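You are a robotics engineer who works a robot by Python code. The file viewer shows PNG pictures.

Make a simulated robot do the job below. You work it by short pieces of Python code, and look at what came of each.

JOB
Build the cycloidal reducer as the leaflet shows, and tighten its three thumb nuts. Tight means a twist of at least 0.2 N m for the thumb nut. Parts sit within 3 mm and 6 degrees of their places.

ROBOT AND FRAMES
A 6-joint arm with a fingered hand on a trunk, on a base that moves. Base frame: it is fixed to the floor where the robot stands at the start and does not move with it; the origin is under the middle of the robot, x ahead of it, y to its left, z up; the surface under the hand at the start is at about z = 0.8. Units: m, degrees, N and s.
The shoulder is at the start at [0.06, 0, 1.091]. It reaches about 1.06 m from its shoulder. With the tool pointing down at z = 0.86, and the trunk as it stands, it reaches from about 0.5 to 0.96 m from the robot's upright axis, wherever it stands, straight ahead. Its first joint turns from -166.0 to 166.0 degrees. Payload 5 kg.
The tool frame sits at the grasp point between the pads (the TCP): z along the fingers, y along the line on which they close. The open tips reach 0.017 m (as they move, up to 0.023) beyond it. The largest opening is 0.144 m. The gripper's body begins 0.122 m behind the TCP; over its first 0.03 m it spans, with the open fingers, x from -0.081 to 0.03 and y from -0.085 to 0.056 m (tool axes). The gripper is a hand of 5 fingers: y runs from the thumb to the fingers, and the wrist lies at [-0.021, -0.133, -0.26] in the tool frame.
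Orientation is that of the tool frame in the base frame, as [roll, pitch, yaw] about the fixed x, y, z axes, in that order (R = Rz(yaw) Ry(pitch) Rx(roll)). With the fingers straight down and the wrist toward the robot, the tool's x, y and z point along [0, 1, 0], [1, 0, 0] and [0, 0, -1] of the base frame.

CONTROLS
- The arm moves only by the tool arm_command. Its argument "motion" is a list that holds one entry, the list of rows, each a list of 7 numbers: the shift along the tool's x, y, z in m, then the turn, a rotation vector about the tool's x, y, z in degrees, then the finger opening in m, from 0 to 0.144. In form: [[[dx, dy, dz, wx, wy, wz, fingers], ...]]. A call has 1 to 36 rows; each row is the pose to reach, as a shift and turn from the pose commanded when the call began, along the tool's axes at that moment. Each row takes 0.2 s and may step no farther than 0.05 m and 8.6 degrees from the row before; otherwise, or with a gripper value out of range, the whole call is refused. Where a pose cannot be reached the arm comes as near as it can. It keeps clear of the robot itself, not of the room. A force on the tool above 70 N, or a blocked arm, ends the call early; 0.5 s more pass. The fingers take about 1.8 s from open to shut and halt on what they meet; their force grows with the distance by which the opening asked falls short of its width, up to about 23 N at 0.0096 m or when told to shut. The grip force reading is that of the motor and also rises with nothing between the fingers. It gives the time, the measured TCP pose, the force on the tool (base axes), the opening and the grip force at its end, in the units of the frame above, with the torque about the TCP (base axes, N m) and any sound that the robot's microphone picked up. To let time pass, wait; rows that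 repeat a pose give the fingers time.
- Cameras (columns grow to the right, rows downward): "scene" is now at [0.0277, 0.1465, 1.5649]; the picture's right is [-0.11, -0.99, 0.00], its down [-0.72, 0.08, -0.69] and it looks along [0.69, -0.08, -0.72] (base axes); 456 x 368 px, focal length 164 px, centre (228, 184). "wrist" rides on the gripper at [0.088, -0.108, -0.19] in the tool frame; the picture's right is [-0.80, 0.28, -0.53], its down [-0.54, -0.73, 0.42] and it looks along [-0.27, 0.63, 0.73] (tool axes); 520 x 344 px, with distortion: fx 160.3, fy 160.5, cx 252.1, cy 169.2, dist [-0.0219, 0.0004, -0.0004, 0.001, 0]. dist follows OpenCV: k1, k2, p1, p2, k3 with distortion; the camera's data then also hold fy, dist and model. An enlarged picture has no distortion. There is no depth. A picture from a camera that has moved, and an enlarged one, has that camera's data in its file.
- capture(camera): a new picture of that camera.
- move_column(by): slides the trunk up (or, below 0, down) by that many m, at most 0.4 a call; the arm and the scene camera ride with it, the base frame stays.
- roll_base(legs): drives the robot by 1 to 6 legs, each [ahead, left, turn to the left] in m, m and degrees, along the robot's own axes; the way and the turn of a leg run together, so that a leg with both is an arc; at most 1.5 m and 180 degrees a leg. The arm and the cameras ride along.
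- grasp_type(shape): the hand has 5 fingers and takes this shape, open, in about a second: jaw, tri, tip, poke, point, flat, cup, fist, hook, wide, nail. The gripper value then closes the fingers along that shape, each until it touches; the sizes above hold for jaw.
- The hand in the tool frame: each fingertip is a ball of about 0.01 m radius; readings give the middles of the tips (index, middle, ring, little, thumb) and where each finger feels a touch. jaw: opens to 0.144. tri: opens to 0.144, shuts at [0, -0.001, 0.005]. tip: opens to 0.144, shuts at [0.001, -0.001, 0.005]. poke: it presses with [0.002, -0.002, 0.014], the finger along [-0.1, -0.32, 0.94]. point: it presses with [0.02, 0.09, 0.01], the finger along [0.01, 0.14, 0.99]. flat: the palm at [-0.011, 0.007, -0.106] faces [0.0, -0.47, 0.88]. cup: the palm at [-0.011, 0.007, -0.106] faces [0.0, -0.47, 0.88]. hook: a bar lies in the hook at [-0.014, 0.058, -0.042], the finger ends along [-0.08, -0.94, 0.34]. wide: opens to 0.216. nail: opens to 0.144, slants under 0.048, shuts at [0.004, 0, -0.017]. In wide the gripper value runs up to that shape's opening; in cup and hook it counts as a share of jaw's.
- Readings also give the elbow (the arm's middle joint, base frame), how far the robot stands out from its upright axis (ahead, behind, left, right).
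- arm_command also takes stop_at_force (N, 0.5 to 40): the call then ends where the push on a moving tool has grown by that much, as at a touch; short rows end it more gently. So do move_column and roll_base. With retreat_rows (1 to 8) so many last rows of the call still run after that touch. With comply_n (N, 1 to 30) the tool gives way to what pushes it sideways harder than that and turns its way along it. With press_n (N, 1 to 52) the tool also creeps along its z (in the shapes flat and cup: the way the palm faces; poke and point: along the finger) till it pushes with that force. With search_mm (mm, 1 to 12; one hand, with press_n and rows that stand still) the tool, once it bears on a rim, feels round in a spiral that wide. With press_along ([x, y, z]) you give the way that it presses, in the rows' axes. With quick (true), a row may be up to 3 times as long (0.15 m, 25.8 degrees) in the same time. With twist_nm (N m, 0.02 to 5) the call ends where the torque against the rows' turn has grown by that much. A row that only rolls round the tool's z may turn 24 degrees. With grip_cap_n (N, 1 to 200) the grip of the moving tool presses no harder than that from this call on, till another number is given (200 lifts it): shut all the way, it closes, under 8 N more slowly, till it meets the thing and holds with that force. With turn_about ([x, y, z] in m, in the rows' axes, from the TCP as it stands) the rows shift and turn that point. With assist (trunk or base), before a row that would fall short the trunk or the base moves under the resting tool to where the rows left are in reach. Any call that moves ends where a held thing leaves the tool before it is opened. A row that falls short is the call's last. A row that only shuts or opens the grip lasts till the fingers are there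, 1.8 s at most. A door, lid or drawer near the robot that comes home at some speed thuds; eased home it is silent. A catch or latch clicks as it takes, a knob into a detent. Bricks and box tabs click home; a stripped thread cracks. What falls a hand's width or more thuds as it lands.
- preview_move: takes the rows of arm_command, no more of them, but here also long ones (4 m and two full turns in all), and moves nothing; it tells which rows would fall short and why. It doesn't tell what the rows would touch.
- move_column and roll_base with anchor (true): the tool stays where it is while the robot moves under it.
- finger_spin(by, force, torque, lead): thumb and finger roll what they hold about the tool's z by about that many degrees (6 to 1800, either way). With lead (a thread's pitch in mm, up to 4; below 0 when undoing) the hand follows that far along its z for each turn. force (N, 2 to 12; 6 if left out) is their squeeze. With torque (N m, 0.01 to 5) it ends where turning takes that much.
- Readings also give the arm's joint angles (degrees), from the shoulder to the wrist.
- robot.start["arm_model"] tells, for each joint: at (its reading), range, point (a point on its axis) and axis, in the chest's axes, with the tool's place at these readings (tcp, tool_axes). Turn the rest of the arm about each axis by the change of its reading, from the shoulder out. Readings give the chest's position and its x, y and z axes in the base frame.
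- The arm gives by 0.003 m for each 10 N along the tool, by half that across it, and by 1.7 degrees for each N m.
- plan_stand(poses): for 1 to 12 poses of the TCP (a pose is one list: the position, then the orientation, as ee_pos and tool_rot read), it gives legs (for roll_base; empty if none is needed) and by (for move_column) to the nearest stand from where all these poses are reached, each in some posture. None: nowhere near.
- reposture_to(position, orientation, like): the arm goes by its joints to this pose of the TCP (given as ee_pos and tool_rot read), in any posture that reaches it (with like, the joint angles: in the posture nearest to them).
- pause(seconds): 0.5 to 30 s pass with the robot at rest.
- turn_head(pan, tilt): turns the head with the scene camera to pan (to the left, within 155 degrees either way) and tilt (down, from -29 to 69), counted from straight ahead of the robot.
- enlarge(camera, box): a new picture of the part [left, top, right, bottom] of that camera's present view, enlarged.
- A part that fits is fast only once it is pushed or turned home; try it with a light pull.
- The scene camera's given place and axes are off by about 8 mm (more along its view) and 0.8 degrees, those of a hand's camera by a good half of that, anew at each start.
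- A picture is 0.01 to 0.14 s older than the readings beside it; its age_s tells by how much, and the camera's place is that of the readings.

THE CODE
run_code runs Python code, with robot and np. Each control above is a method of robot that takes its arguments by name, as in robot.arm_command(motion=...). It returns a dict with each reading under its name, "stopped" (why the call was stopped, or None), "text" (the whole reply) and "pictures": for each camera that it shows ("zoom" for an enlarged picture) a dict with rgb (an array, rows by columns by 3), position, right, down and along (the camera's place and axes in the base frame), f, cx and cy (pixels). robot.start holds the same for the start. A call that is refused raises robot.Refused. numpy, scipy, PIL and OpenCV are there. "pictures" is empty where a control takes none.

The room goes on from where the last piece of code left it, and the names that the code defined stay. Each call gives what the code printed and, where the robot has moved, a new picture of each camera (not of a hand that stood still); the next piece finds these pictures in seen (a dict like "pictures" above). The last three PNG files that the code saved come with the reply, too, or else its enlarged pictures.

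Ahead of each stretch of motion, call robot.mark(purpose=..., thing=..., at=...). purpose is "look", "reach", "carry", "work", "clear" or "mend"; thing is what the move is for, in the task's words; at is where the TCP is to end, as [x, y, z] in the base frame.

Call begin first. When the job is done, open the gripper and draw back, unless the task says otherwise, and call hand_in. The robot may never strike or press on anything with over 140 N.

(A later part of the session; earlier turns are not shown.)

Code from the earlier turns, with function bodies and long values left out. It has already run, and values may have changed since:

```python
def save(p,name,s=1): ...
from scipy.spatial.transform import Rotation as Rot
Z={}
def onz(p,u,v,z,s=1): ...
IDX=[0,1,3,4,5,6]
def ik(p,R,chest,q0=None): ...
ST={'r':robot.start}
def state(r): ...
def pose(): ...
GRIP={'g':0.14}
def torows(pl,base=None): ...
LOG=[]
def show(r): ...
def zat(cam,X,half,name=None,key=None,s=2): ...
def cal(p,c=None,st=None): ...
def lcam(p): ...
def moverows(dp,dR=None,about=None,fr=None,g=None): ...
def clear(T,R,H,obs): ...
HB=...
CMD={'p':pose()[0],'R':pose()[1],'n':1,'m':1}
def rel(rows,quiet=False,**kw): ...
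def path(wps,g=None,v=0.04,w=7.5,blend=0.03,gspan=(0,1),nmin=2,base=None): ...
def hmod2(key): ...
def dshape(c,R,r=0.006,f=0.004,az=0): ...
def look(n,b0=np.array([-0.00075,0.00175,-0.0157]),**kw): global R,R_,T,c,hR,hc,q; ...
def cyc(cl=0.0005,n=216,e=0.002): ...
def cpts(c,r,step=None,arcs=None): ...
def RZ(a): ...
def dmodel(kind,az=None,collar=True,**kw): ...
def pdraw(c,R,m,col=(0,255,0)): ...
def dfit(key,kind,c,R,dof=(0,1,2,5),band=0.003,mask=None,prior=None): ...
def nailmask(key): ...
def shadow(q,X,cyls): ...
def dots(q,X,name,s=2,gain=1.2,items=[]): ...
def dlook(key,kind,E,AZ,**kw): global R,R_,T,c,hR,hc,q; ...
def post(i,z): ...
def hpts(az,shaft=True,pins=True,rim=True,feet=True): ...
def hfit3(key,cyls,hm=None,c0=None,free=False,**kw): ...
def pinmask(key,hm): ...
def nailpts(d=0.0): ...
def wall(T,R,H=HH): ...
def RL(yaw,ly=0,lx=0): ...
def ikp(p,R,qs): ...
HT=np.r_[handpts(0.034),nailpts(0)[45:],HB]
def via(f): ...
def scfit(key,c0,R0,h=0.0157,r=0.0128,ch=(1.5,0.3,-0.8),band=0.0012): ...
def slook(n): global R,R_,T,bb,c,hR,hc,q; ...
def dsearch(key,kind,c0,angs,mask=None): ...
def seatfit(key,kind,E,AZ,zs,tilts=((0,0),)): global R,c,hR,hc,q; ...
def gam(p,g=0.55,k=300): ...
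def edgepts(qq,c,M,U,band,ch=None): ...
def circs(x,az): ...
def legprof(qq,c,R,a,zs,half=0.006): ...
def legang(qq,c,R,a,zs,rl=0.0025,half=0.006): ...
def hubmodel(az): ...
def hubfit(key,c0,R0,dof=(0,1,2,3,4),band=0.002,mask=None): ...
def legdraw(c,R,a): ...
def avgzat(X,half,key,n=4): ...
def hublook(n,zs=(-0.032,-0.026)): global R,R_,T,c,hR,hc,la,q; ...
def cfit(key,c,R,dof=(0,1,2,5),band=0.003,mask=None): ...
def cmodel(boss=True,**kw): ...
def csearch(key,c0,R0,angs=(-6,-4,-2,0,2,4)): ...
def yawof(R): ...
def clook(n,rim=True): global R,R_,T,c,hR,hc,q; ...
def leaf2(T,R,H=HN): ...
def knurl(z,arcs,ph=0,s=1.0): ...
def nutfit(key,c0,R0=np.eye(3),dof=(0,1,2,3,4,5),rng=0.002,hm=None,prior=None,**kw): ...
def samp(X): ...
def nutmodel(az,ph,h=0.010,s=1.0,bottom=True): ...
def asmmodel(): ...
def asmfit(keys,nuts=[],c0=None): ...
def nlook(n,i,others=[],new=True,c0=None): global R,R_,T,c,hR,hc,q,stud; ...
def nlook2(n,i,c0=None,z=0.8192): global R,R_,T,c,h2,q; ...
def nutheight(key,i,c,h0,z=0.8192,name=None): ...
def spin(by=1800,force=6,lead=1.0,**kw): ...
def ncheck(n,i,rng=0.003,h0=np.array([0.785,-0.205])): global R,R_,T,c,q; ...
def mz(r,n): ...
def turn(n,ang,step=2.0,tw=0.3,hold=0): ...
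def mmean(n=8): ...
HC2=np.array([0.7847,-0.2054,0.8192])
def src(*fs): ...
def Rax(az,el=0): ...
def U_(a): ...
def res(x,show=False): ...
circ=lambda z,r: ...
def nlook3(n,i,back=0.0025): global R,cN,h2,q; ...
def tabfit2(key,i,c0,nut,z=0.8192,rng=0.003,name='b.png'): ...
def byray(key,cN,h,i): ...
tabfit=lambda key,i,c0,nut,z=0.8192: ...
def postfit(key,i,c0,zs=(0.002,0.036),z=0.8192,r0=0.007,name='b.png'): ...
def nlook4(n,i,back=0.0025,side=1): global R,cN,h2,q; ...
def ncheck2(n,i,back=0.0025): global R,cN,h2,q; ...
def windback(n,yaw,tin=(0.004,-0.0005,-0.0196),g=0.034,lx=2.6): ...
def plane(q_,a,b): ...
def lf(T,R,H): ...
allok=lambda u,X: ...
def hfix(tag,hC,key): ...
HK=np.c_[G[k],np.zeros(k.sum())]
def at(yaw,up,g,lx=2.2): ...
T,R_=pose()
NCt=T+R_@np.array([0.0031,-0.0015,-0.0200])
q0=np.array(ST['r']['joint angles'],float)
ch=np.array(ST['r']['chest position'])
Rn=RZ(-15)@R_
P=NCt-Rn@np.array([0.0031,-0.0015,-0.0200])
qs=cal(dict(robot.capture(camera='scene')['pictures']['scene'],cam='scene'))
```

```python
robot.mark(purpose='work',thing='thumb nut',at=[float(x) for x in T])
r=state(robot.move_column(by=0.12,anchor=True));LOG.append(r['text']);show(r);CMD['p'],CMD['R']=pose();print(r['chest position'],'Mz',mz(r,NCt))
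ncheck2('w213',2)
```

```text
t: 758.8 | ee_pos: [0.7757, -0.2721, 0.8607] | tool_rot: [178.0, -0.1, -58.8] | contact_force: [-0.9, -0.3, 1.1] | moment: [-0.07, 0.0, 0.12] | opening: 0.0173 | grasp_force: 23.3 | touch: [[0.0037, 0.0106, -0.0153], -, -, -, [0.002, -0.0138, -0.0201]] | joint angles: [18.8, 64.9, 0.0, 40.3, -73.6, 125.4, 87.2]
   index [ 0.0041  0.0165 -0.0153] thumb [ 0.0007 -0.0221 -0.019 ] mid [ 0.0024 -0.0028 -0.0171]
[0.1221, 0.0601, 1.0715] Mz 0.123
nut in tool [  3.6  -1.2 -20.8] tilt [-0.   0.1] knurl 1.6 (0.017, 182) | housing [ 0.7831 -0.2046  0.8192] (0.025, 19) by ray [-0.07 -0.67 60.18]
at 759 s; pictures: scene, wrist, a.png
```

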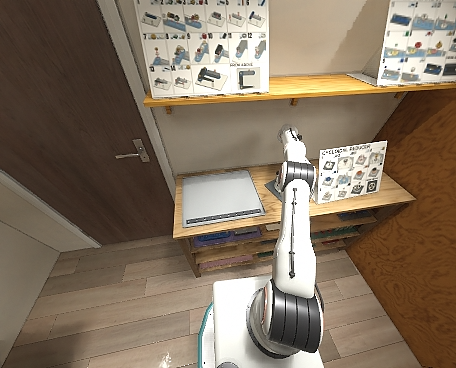

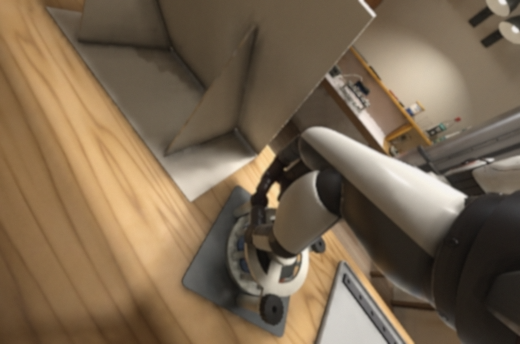

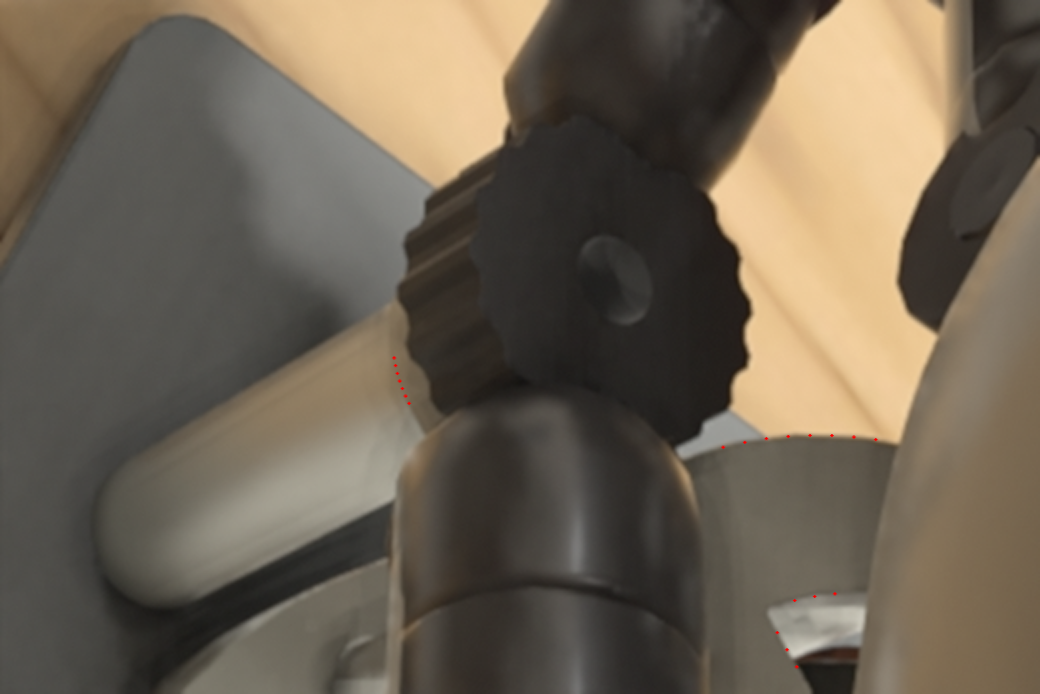

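```python
T,R_=pose();NCt=T+R_@np.array([0.003,-0.0015,-0.0203]);q0=np.array(ST['r']['joint angles'],float);ch=np.array(ST['r']['chest position'])
for ang in(8,10,11,12):
    Rn=RZ(-ang)@R_;P=NCt+RZ(-ang)@(T-NCt);qq,e=ik(P,Rn,ch,q0);print(ang,qq.round(0),round(e,2),wall(P,Rn,HT),lf(P,Rn,HB))
r=turn(NCt,10,step=1.7,tw=0.35,hold=2)
ncheck2('w214',2)
```

```text
8 [ 20.  73.   0.  26. -82. 141.  79.] 0.0 46 14
10 [ 20.  76.   0.  20. -87. 148.  74.] 0.0 43 16
11 [ 20.  79.   0.  15. -93. 155.  68.] 0.0 42 17
12 [ 20.  80.   0.  12. -97. 160.  64.] 0.63 41 17
t: 760.4 | ee_pos: [0.7765, -0.2722, 0.8611] | tool_rot: [177.9, -0.3, -68.5] | contact_force: [-3.4, -0.6, -0.6] | mean force: [-3.4, 0.99, -0.11] | moment: [-0.02, 0.01, 0.25] | opening: 0.0172 | grasp_force: 23.0 | touch: [[0.0037, 0.0113, -0.016], -, -, -, [0.0033, -0.014, -0.0187]] | joint angles: [19.7, 74.7, 0.0, 22.4, -85.6, 146.1, 76.6] | joints allow a turn about the tool's z of: [0.0, -120.0]
   index [ 0.0041  0.0165 -0.0153] thumb [ 0.0027 -0.022  -0.0183] mid [ 0.0034 -0.0027 -0.0168]
turned 9.7 Mz 0.256 stopped: None
nut in tool [  3.   -1.3 -20.8] tilt [-0.3  0.4] knurl 14.7 (0.019, 182) | housing [ 0.7833 -0.2044  0.8192] (0.025, 18) by ray [-0.14 -0.49 60.44]
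at 760 s; pictures: scene, wrist, a.png
```

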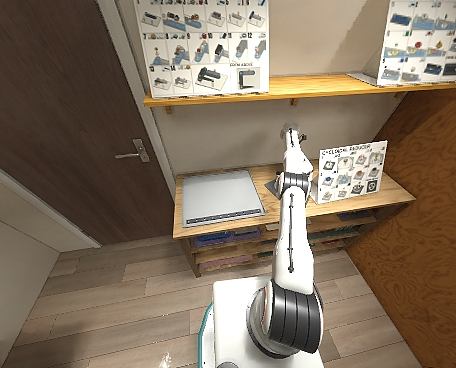

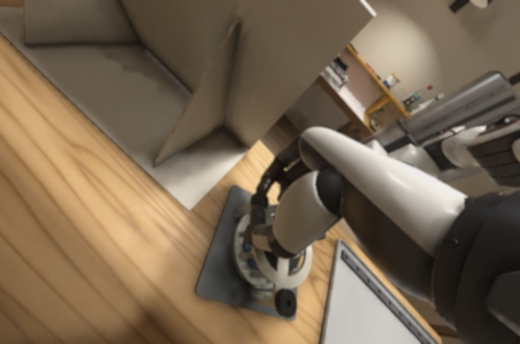

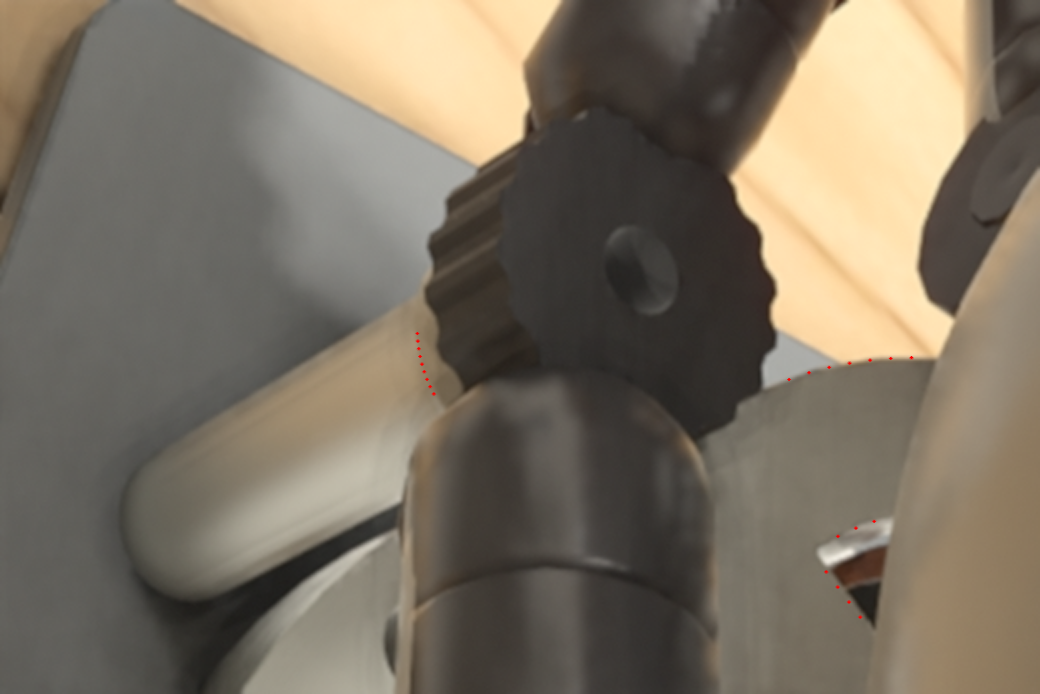

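```python
for i in range(2):
    r=state(robot.pause(seconds=0.5));print(r['moment'],r['contact_force'],r.get('mean force'),mz(r,NCt))
```

```text
[-0.02, -0.04, 0.24] [-3.1, 0.2, 0.2] [-3.12, -0.2, -0.1] 0.244
[-0.04, -0.01, 0.25] [-2.5, 0.2, 0.1] [-2.59, 0.38, 0.28] 0.253
at 761 s; pictures: scene, wrist
```

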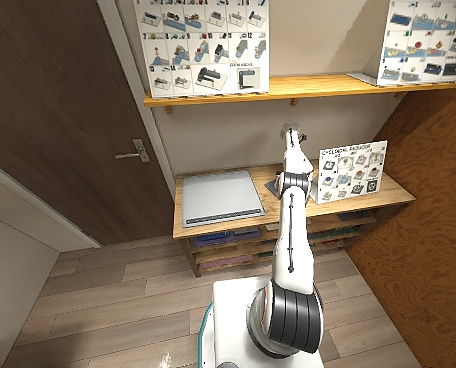

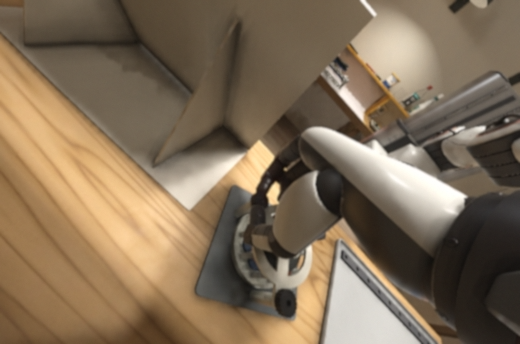

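```python
T,R_=pose();NCc=cN.copy()
pl=[(T,R_,0.031)]
pl=moverows([np.zeros(3)]*3,None,g=0.031)[:1]
r=rel([[0,0,0,0,0,0,0.031]],quiet=True)
T2,R2_=pose();NCc=NCc+(T2-T)*0  # the nut has not moved
pl=windback(NCc,-52,tin=(0.0039,-0.0014,-0.0203),g=0.031,lx=2.1)
robot.mark(purpose='work',thing='thumb nut',at=[float(x) for x in pl[-1][0]])
r=rel(torows(pl+[(pl[-1][0],pl[-1][1],0.0)]),grip_cap_n=23)
NC=np.array([0.003,0.0,-0.0185]);ncheck2('w216',2);print('Mz',mz(r,cN))
```

```text
t: 766.5 | ee_pos: [0.7751, -0.275, 0.8605] | tool_rot: [178.2, 0.0, -52.4] | contact_force: [4.5, -5.6, -0.3] | moment: [0.05, 0.12, -0.11] | opening: 0.0155 | grasp_force: 23.0 | touch: [[0.0022, 0.0085, -0.0145], -, -, -, [0.0065, -0.0162, -0.0173]] | joint angles: [18.5, 60.5, 0.0, 48.1, -70.2, 116.2, 89.2] | joints allow a turn about the tool's z of: [10.0, -100.0]
   index [ 0.005   0.0166 -0.0133] thumb [ 0.007  -0.0241 -0.0184] mid [ 0.006  -0.0037 -0.0158]
nut in tool [  1.8  -3.1 -19.9] tilt [-0.2  0.1] knurl 16.9 (0.025, 174) | housing [ 0.7846 -0.2053  0.8192] (0.015, 8) by ray [-0.   -0.21 61.07]
Mz -0.084
at 766 s; pictures: scene, wrist, a.png
```

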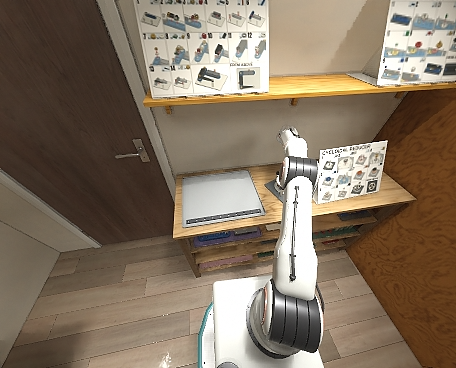

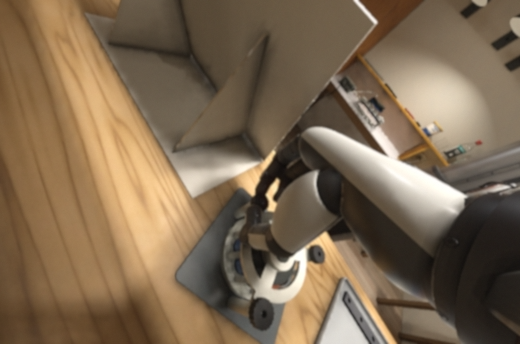

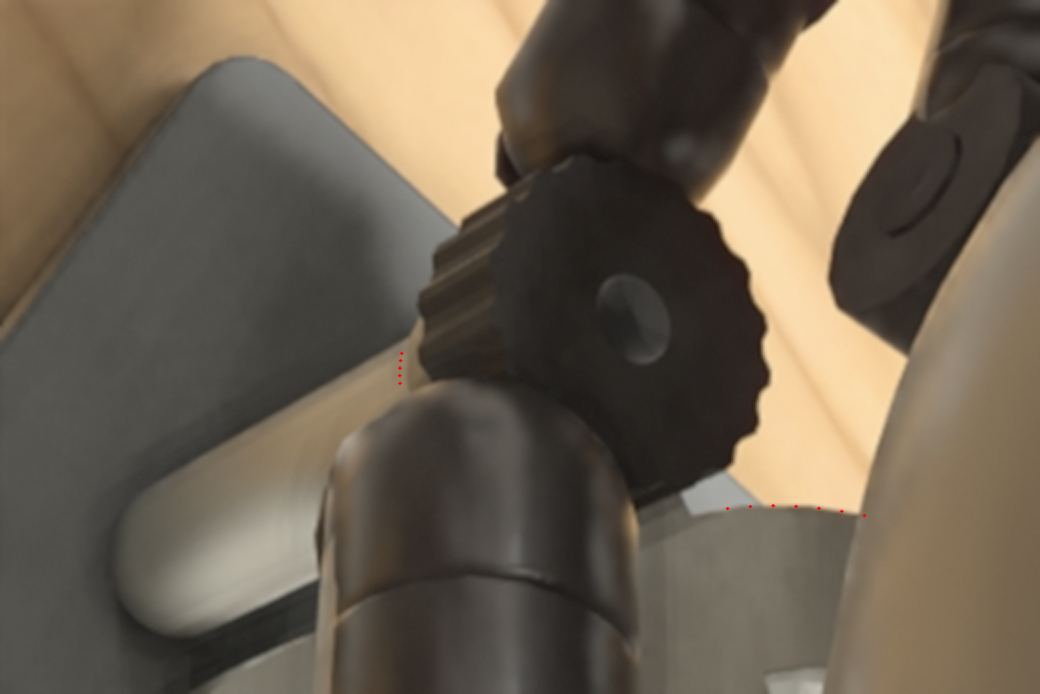

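```python
T,R_=pose();NCc=cN.copy();NCc[:2]-=0.15e-3*np.array(ST['r']['contact_force'][:2])*-1*0
robot.mark(purpose='mend',thing='thumb nut',at=[float(x) for x in T])
r=rel([[0,0,0,0,0,0,0.031]],quiet=True)
ncheck2('w217a',2);NCc=cN.copy()
pl=windback(NCc,-41,tin=(0.0042,-0.0013,-0.0199),g=0.031,lx=2.1)
r=rel(torows(pl));ncheck2('w217',2)
```

```text
nut in tool [  2.2  -2.8 -19.2] tilt [ 0.1 -0.1] knurl 16.8 (0.016, 264) | housing [ 0.7846 -0.2042  0.8192] (0.018, 19) by ray [-0.01 -0.51 60.31]
t: 769.6 | ee_pos: [0.774, -0.2721, 0.8612] | tool_rot: [177.5, 0.1, -41.1] | contact_force: [-0.1, 0.3, 1.2] | moment: [0.03, 0.01, 0.01] | opening: 0.0315 | grasp_force: 0.0 | joint angles: [17.3, 54.4, 0.0, 59.3, -68.0, 103.4, 90.5] | joints allow a turn about the tool's z of: [30.0, -90.0]
   index [ 0.0023  0.0259 -0.0144] thumb [ 0.0026 -0.0268 -0.0178] mid [ 0.0024 -0.0005 -0.0161]
nut in tool [  5.6  -0.8 -19.2] tilt [-0.  -0.1] knurl 16.4 (0.018, 255) | housing [ 0.7845 -0.2056  0.8192] (0.014, 18) by ray [ 0.08 -0.36 60.74]
at 770 s; pictures: scene, wrist, a.png
```

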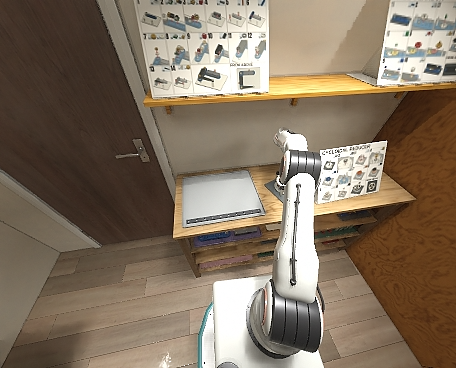

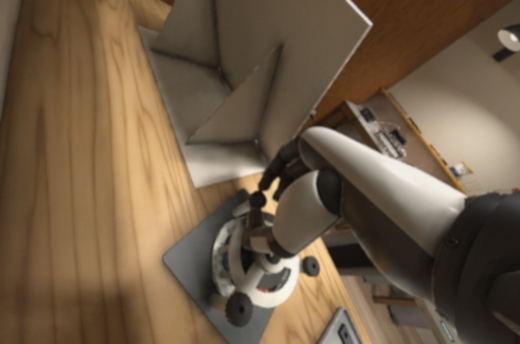

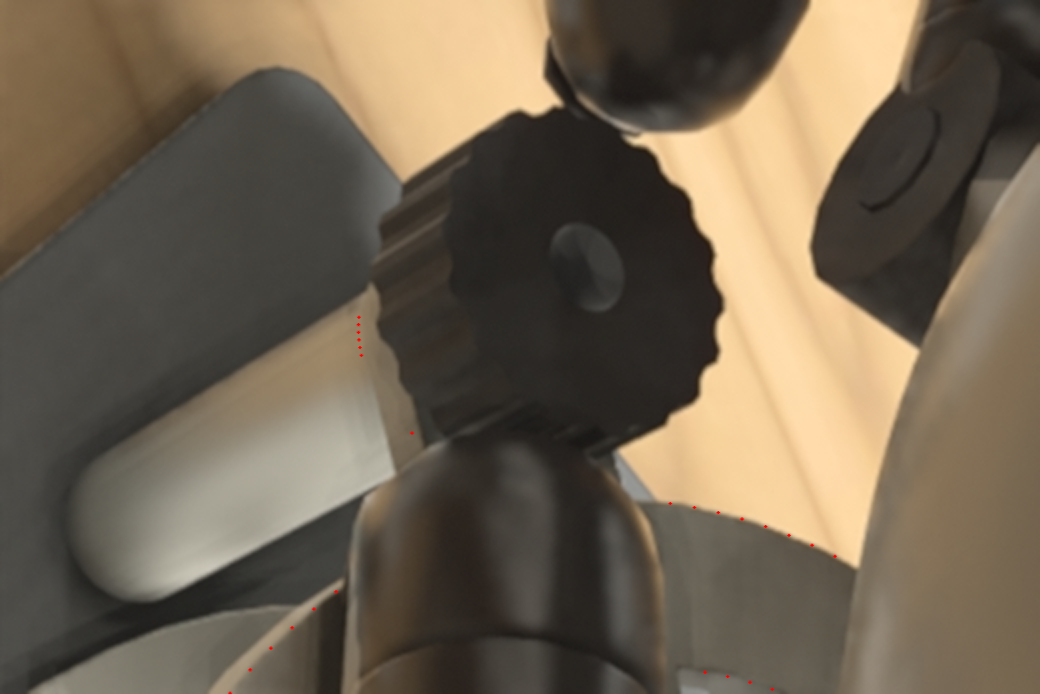

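```python
T,R_=pose();robot.mark(purpose='work',thing='thumb nut',at=[float(x) for x in T])
r=rel([[0.001,0.0004,0.0002,0,0,0,0.03],[0.001,0.0004,0.0002,0,0,0,0.0]],grip_cap_n=23)
if r['grasp_force']<17: r=rel([[0,0,0,0,0,0,0.0]]*2,grip_cap_n=23)
ncheck2('w218',2);print('Mz',mz(r,cN))
```

```text
t: 771.1 | ee_pos: [0.7738, -0.2723, 0.8602] | tool_rot: [177.5, 0.0, -41.2] | contact_force: [-0.1, -0.9, 1.3] | moment: [0.05, -0.04, -0.02] | opening: 0.0205 | grasp_force: 0.0 | touch: [[0.0041, 0.011, -0.014], -, -, -, [0.0054, -0.0152, -0.018]] | joint angles: [17.3, 54.5, 0.0, 59.2, -68.1, 103.3, 90.5] | joints allow a turn about the tool's z of: [30.0, -90.0]
   index [ 0.0041  0.0191 -0.0142] thumb [ 0.0029 -0.0258 -0.0185] mid [ 0.0035 -0.0034 -0.0163]
t: 772.0 | ee_pos: [0.7738, -0.2719, 0.8597] | tool_rot: [177.5, 0.0, -41.2] | contact_force: [-0.4, 1.2, 0.8] | mean force: [-0.56, 0.64, 1.2] | moment: [0.03, -0.05, 0.02] | opening: 0.0177 | grasp_force: 22.9 | touch: [[0.0048, 0.0112, -0.0156], -, -, -, [0.004, -0.0157, -0.0175]] | joint angles: [17.3, 54.5, 0.0, 59.3, -68.0, 103.3, 90.6] | joints allow a turn about the tool's z of: [30.0, -90.0]
   index [ 0.0063  0.0169 -0.0147] thumb [ 0.0037 -0.0228 -0.0181] mid [ 0.005  -0.003  -0.0164]
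nut in tool [  5.1  -1.4 -19.9] tilt [-0.1  0.3] knurl 16.5 (0.02, 192) | housing [ 0.786  -0.205   0.8192] (0.039, 18) by ray [-0.1   0.45 61.67]
Mz 0.014
at 772 s; pictures: scene, wrist, a.png
```

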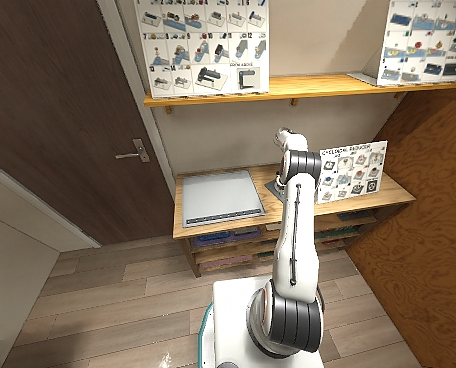

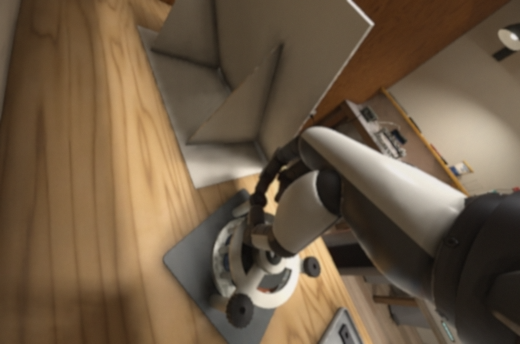

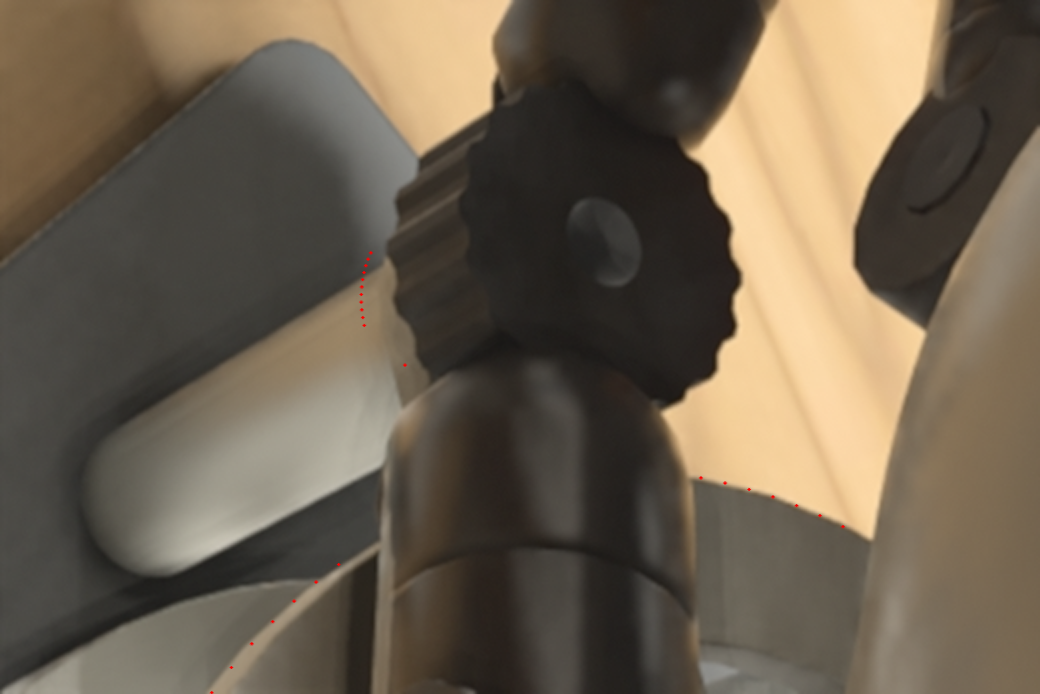

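```python
T,R_=pose();NCt=T+R_@np.array([0.0046,-0.0017,-0.0199])
r=turn(NCt,22,step=1.85,tw=0.36,hold=2)
ncheck2('w219',2)
```

```text
t: 775.7 | ee_pos: [0.7756, -0.2699, 0.8592] | tool_rot: [177.4, -0.1, -62.6] | contact_force: [-4.1, 0.9, -0.1] | mean force: [-2.43, -0.25, 0.72] | moment: [-0.02, -0.04, 0.22] | opening: 0.0166 | grasp_force: 22.7 | touch: [[0.0051, 0.0109, -0.0167], -, -, -, [0.0012, -0.0144, -0.0179]] | joint angles: [19.0, 68.1, 0.0, 34.5, -77.2, 132.7, 84.4] | joints allow a turn about the tool's z of: [0.0, -110.0]
   index [ 0.0042  0.0164 -0.0148] thumb [ 0.     -0.0217 -0.0195] mid [ 0.0021 -0.0026 -0.0171]
turned 21.4 Mz 0.23 stopped: None
nut in tool [  5.1  -1.2 -20.5] tilt [0.1 0.5] knurl 14.8 (0.018, 179) | housing [ 0.7851 -0.2043  0.8192] (0.037, 26) by ray [-0.06 -0.41 60.  ]
at 776 s; pictures: scene, wrist, a.png
```

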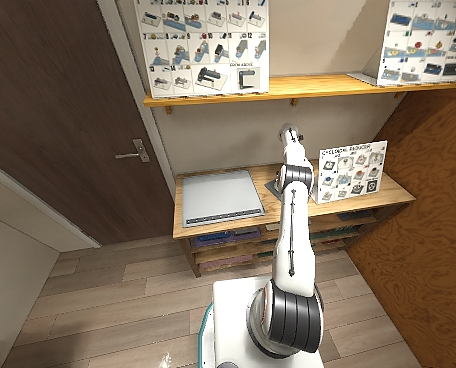

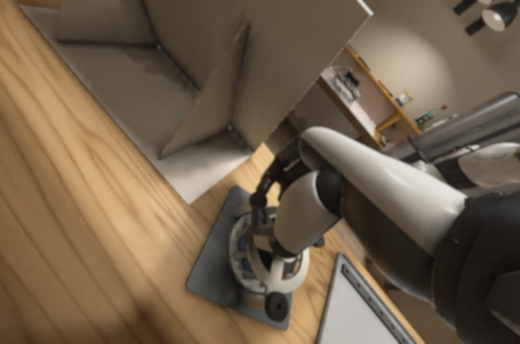

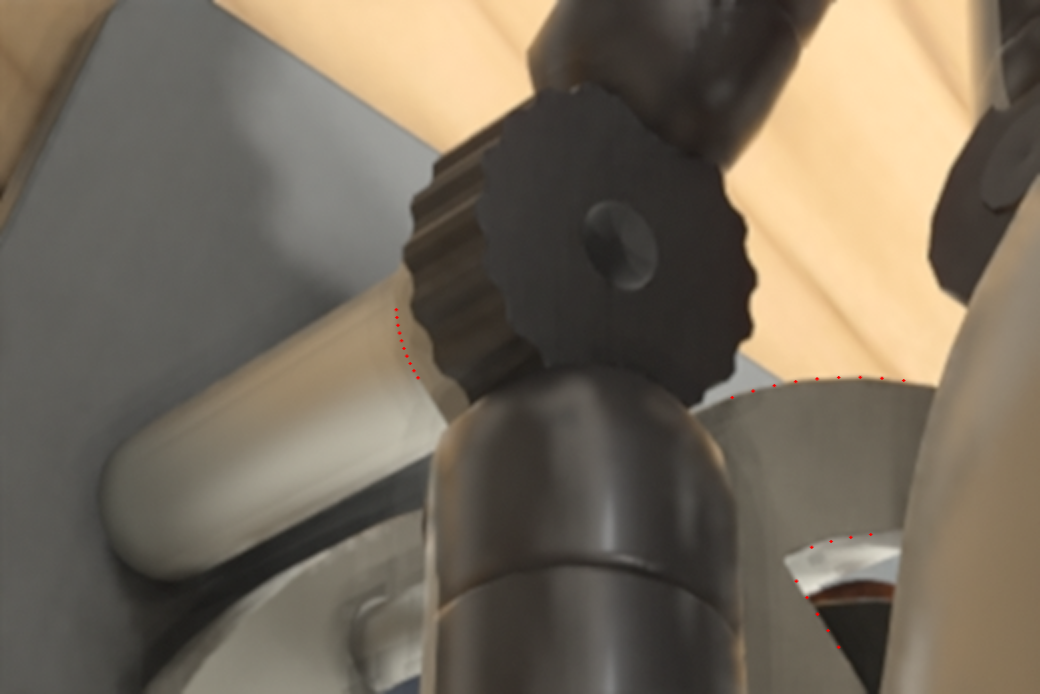

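```python
T,R_=pose();NCt=T+R_@np.array([0.0042,-0.0017,-0.0203]);sh=R_@np.array([0.0008,0,0])
fr=[0.25,0.5,0.75,1,1,1]
r=rel(torows(moverows([sh*f for f in fr],RZ(-6.2),NCt,fr)));print('Mz',mz(r,NCt))
ncheck2('w220',2)
```

```text
t: 777.0 | ee_pos: [0.7761, -0.2708, 0.8601] | tool_rot: [177.7, -0.2, -68.8] | contact_force: [-4.3, 1.2, 0.3] | mean force: [-6.14, 0.92, 0.67] | moment: [-0.05, -0.04, 0.22] | opening: 0.0167 | grasp_force: 22.8 | touch: [[0.002, 0.0112, -0.015], -, -, -, [0.0027, -0.0144, -0.0183]] | joint angles: [19.8, 76.9, 0.0, 18.0, -90.3, 151.7, 71.1] | joints allow a turn about the tool's z of: [0.0, 0.0]
   index [ 0.0038  0.0182 -0.015 ] thumb [ 0.0023 -0.0223 -0.0193] mid [ 0.003  -0.002  -0.0171]
Mz 0.222
nut in tool [  3.4  -0.9 -20.4] tilt [-0.1  0.6] knurl 16.1 (0.02, 183) | housing [ 0.7835 -0.2039  0.8192] (0.04, 22) by ray [-0.11 -0.4  59.95]
at 777 s; pictures: scene, wrist, a.png
```

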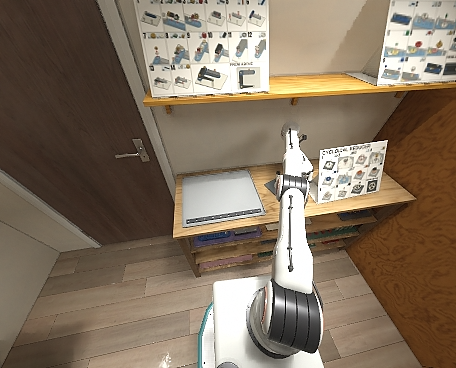

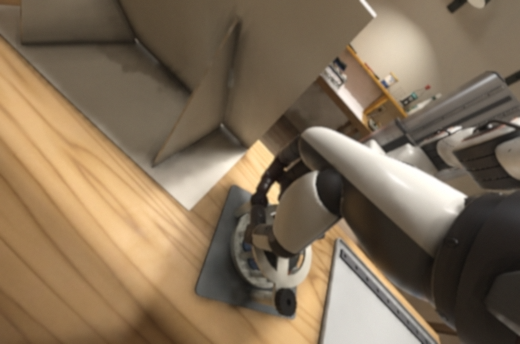

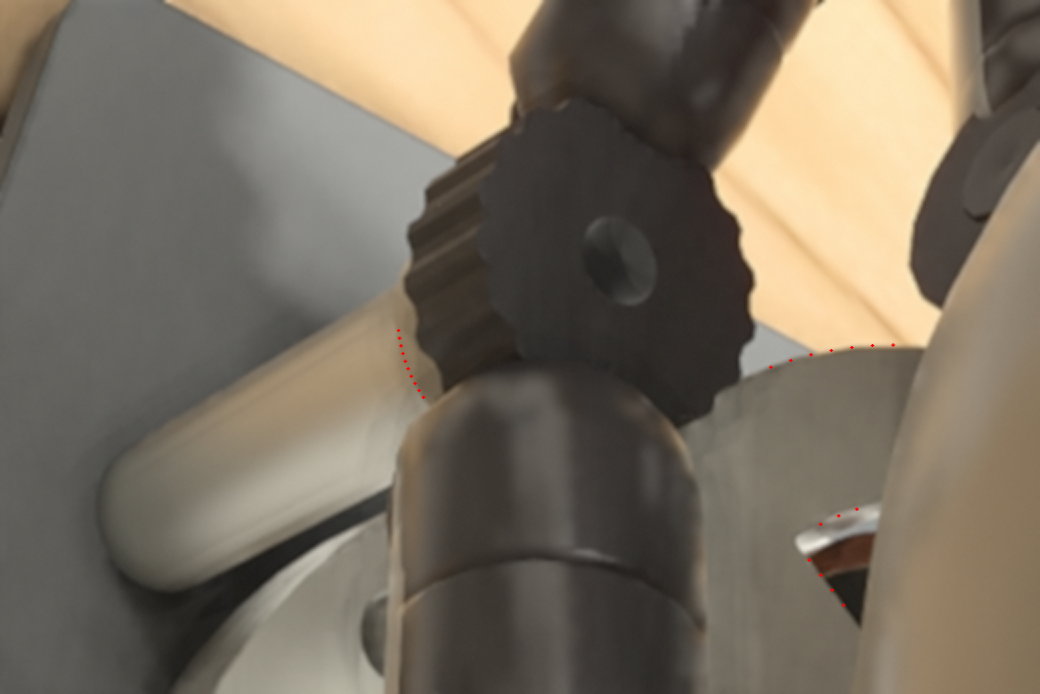

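```python
T,R_=pose();NCc=cN.copy();hC=NCc-post(2,0.060)
obs=[(hC+post(i,0),0.0135,hC[2]+0.0602) for i in range(3)]+[(hC,0.022,hC[2]+0.056),(hC,0.014,hC[2]+0.0585)]
R1_=RL(-62,0,2.3);P1=NCc-R1_@np.array([0.004,-0.001,-0.0203])+[0,0,0.024];PF=np.array([0.73,0.0,0.98])
GRIP['g']=0.034
pl=path([(P1,R1_),(P1+[-0.002,0.05,0.012],RL(-56,0,2.3)),(PF,RL(-12,0,0))],g=0.08,v=0.028,blend=0.008,gspan=(0.4,0.95),base=(T,R_))
q0=np.array(ST['r']['joint angles'],float);ch=np.array(ST['r']['chest position'])
for p,R,g in pl:
    q0,e=ik(p,R,ch,q0);print(p.round(4),round(yawof(R)),round(g,3),q0[IDX].round(0),round(e,1),'parts',round(clear(p,R,nailpts((g-0.034)/2),obs)*1000,1),'leaflet',lf(p,R,HK),lf(p,R,HB),lf(p,R,nailpts((g-0.034)/2)),'wall',wall(p,R,HT))
```

```text
[ 0.7759 -0.2707  0.8688] -66 0.034 [ 19.  72.  26. -84. 143.  78.] 0.0 parts 3.8 leaflet 26 15 29 wall 45
[ 0.7751 -0.2618  0.8863] -61 0.034 [ 18.  65.  37. -78. 133.  83.] 0.0 parts 16.1 leaflet 31 20 31 wall 53
[ 0.774  -0.235   0.8927] -58 0.034 [ 16.  59.  46. -74. 127.  87.] 0.0 parts 21.0 leaflet 56 44 54 wall 57
[ 0.7711 -0.2089  0.9006] -54 0.034 [ 14.  54.  54. -71. 122.  91.] 0.0 parts 27.5 leaflet 80 68 76 wall 66
[ 0.7661 -0.1836  0.9102] -49 0.034 [ 11.  49.  62. -69. 117.  93.] 0.0 parts 42.3 leaflet 102 91 97 wall 79
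[ 0.7612 -0.1583  0.9199] -44 0.039 [  9.  44.  68. -68. 112.  94.] 0.0 parts 48.2 leaflet 125 114 117 wall 94
[ 0.7562 -0.133   0.9295] -39 0.046 [  6.  40.  74. -66. 109.  94.] 0.0 parts 57.1 leaflet 148 138 137 wall 99
[ 0.7512 -0.1076  0.9391] -33 0.052 [  4.  36.  78. -66. 106.  94.] 0.0 parts 68.3 leaflet 171 162 156 wall 105
[ 0.7462 -0.0823  0.9487] -28 0.058 [  1.  33.  83. -65. 103.  94.] 0.0 parts 83.2 leaflet 195 187 176 wall 112
[ 0.7412 -0.057   0.9584] -23 0.065 [ -2.  29.  86. -65. 101.  93.] 0.0 parts 97.9 leaflet 219 212 197 wall 120
[ 0.7362 -0.0317  0.968 ] -18 0.071 [ -4.  26.  89. -65.  99.  93.] 0.0 parts 114.9 leaflet 244 238 217 wall 129
[ 0.7317 -0.0084  0.9768] -14 0.078 [ -7.  24.  92. -65.  97.  92.] 0.0 parts 131.8 leaflet 267 262 236 wall 139
[0.73 0.   0.98] -12 0.08 [ -8.  23.  93. -64.  97.  91.] 0.0 parts 138.2 leaflet 276 270 243 wall 142
at 777 s; pictures: none, as the robot has not moved
```

```python
robot.mark(purpose='clear',thing='thumb nut',at=[float(x) for x in PF])
r=rel([[0,0,0,0,0,0,0.034]],quiet=True,grip_cap_n=200)
pl2=[pl[0],(P1+[0,0,-0.003],RL(-63,0,2.3),0.034)]+[(pl[1][0]+[0,0.003,0.002],pl[1][1],0.034)]+list(pl[2:])
r=rel(torows(pl2,base=(T,R_)))
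avgzat(HC2+[0,0,0.035],70,'w222',3);save(Z['w222'],'a.png',2)
ims=[np.asarray(zat('scene',HC2+[0,-0.12,0.06],70,None,'s222')['rgb']).astype(float) for i in range(2)];Z['s222']['rgb']=np.mean(ims,0);save(Z['s222'],'b.png',2)
```

```text
landed off by [ 1.  -1.3  2.6] [ 0.11  0.06 -0.1 ]
t: 783.5 | ee_pos: [0.7322, -0.0011, 0.9825] | tool_rot: [-179.9, 0.2, -12.3] | contact_force: [0.5, -0.9, -0.5] | moment: [-0.01, 0.0, -0.01] | opening: 0.0791 | grasp_force: 0.1 | joint angles: [-7.3, 23.0, 0.0, 91.9, -64.5, 97.6, 90.4] | joints allow a turn about the tool's z of: [130.0, -80.0]
   index [-0.0005  0.0498  0.0061] thumb [ 0.0006 -0.0507  0.004 ] mid [ 0.     -0.0005  0.0051]
at 784 s; pictures: scene, wrist, a.png, b.png
```

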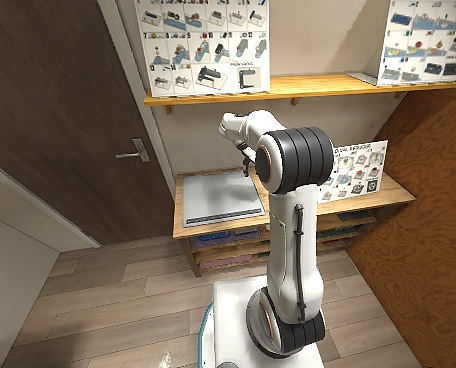

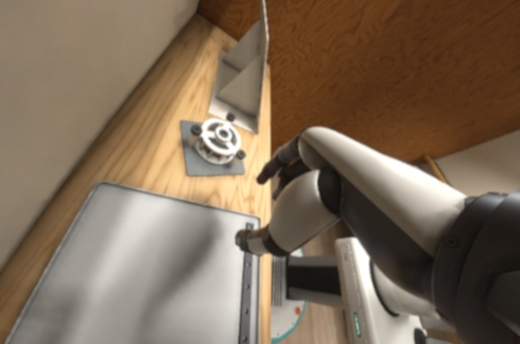

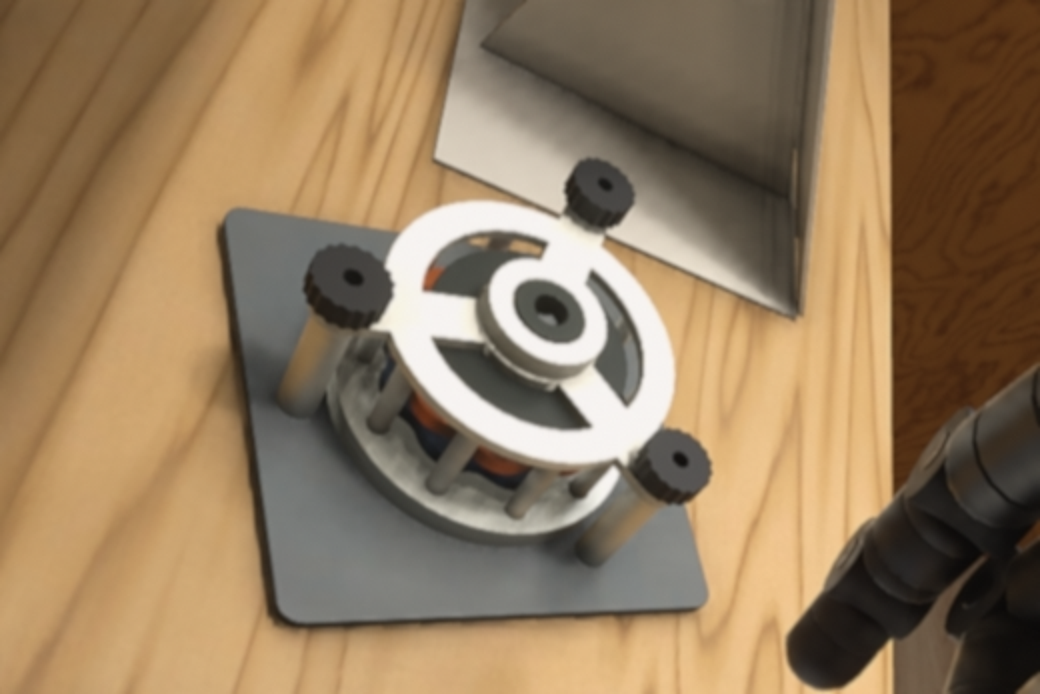

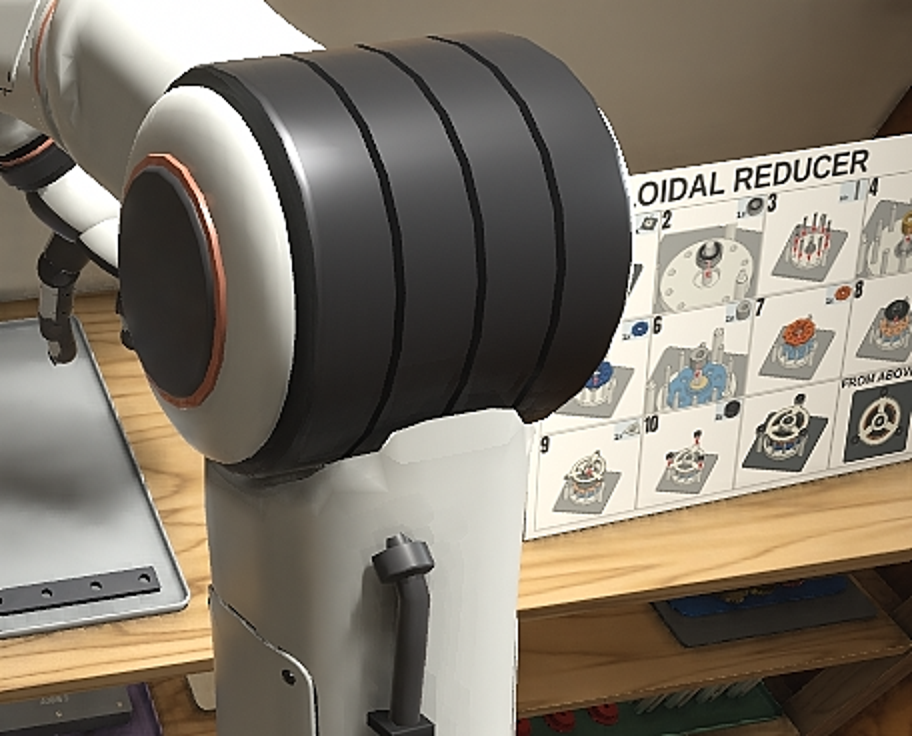

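```python
q2=lcam('w222');c1,R1,X=asmfit(['w222'],[HC2+post(i,0.06) for i in range(3)],HC2+[0.0005,0,0.001])
for i in range(3):
    Xn=c1+post(i,0.060);avgzat(Xn,16,'w223'+str(i),2);q_,c_,R2,e_,m_=nutfit('w223'+str(i),Xn,hm=allok,rng=0.003,dof=(0,1,2,5),bottom=False);print('nut',i,e_,byray('w223'+str(i),c_,c1,i))
print('leaflet corners',onz(q2,433,160,0.803,2),onz(q2,798,319,0.803,2),'before: (0.835,-0.329), (0.648,-0.354)')
dots(q2,X,'a.png',gain=1)
```

```text
assembly [ 0.7852 -0.2049  0.8211] -0.51 (0.13, 505) [0.04 0.16 0.18]
nut 0 (0.038, 225) [-0.28  0.   60.16]
nut 1 (0.032, 221) [-0.41  0.2  60.2 ]
nut 2 (0.034, 230) [-0.32  0.06 60.25]
leaflet corners [ 0.8362 -0.3272  0.803 ] [ 0.6471 -0.3519  0.803 ] before: (0.835,-0.329), (0.648,-0.354)
at 784 s; pictures: a.png
```

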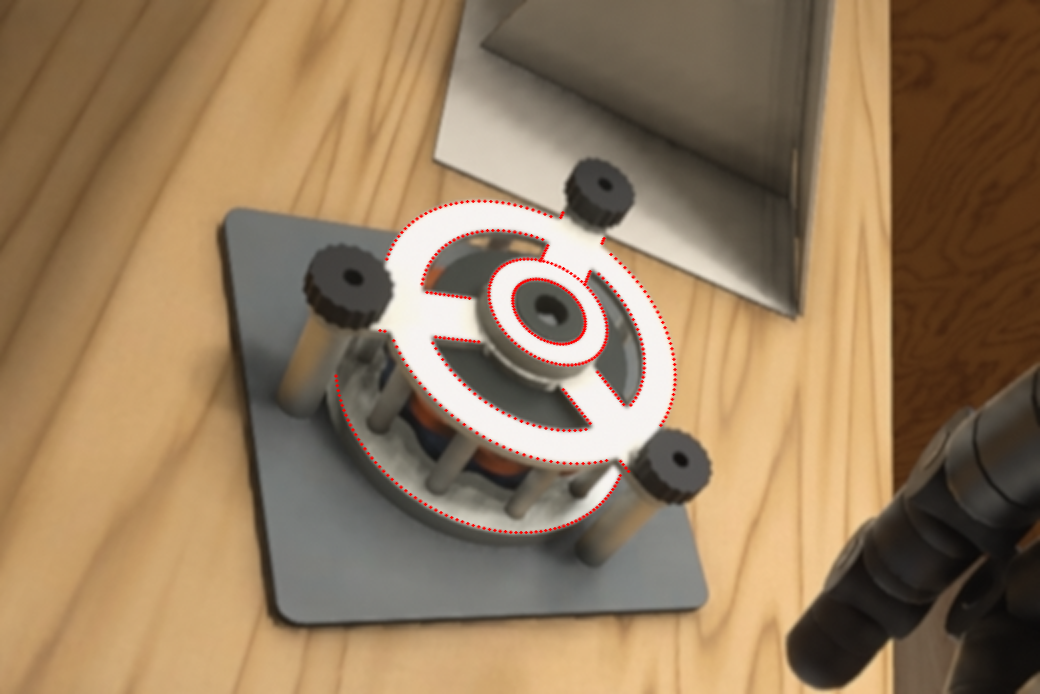

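Request:
hand_in()

```text
Handed in.
```

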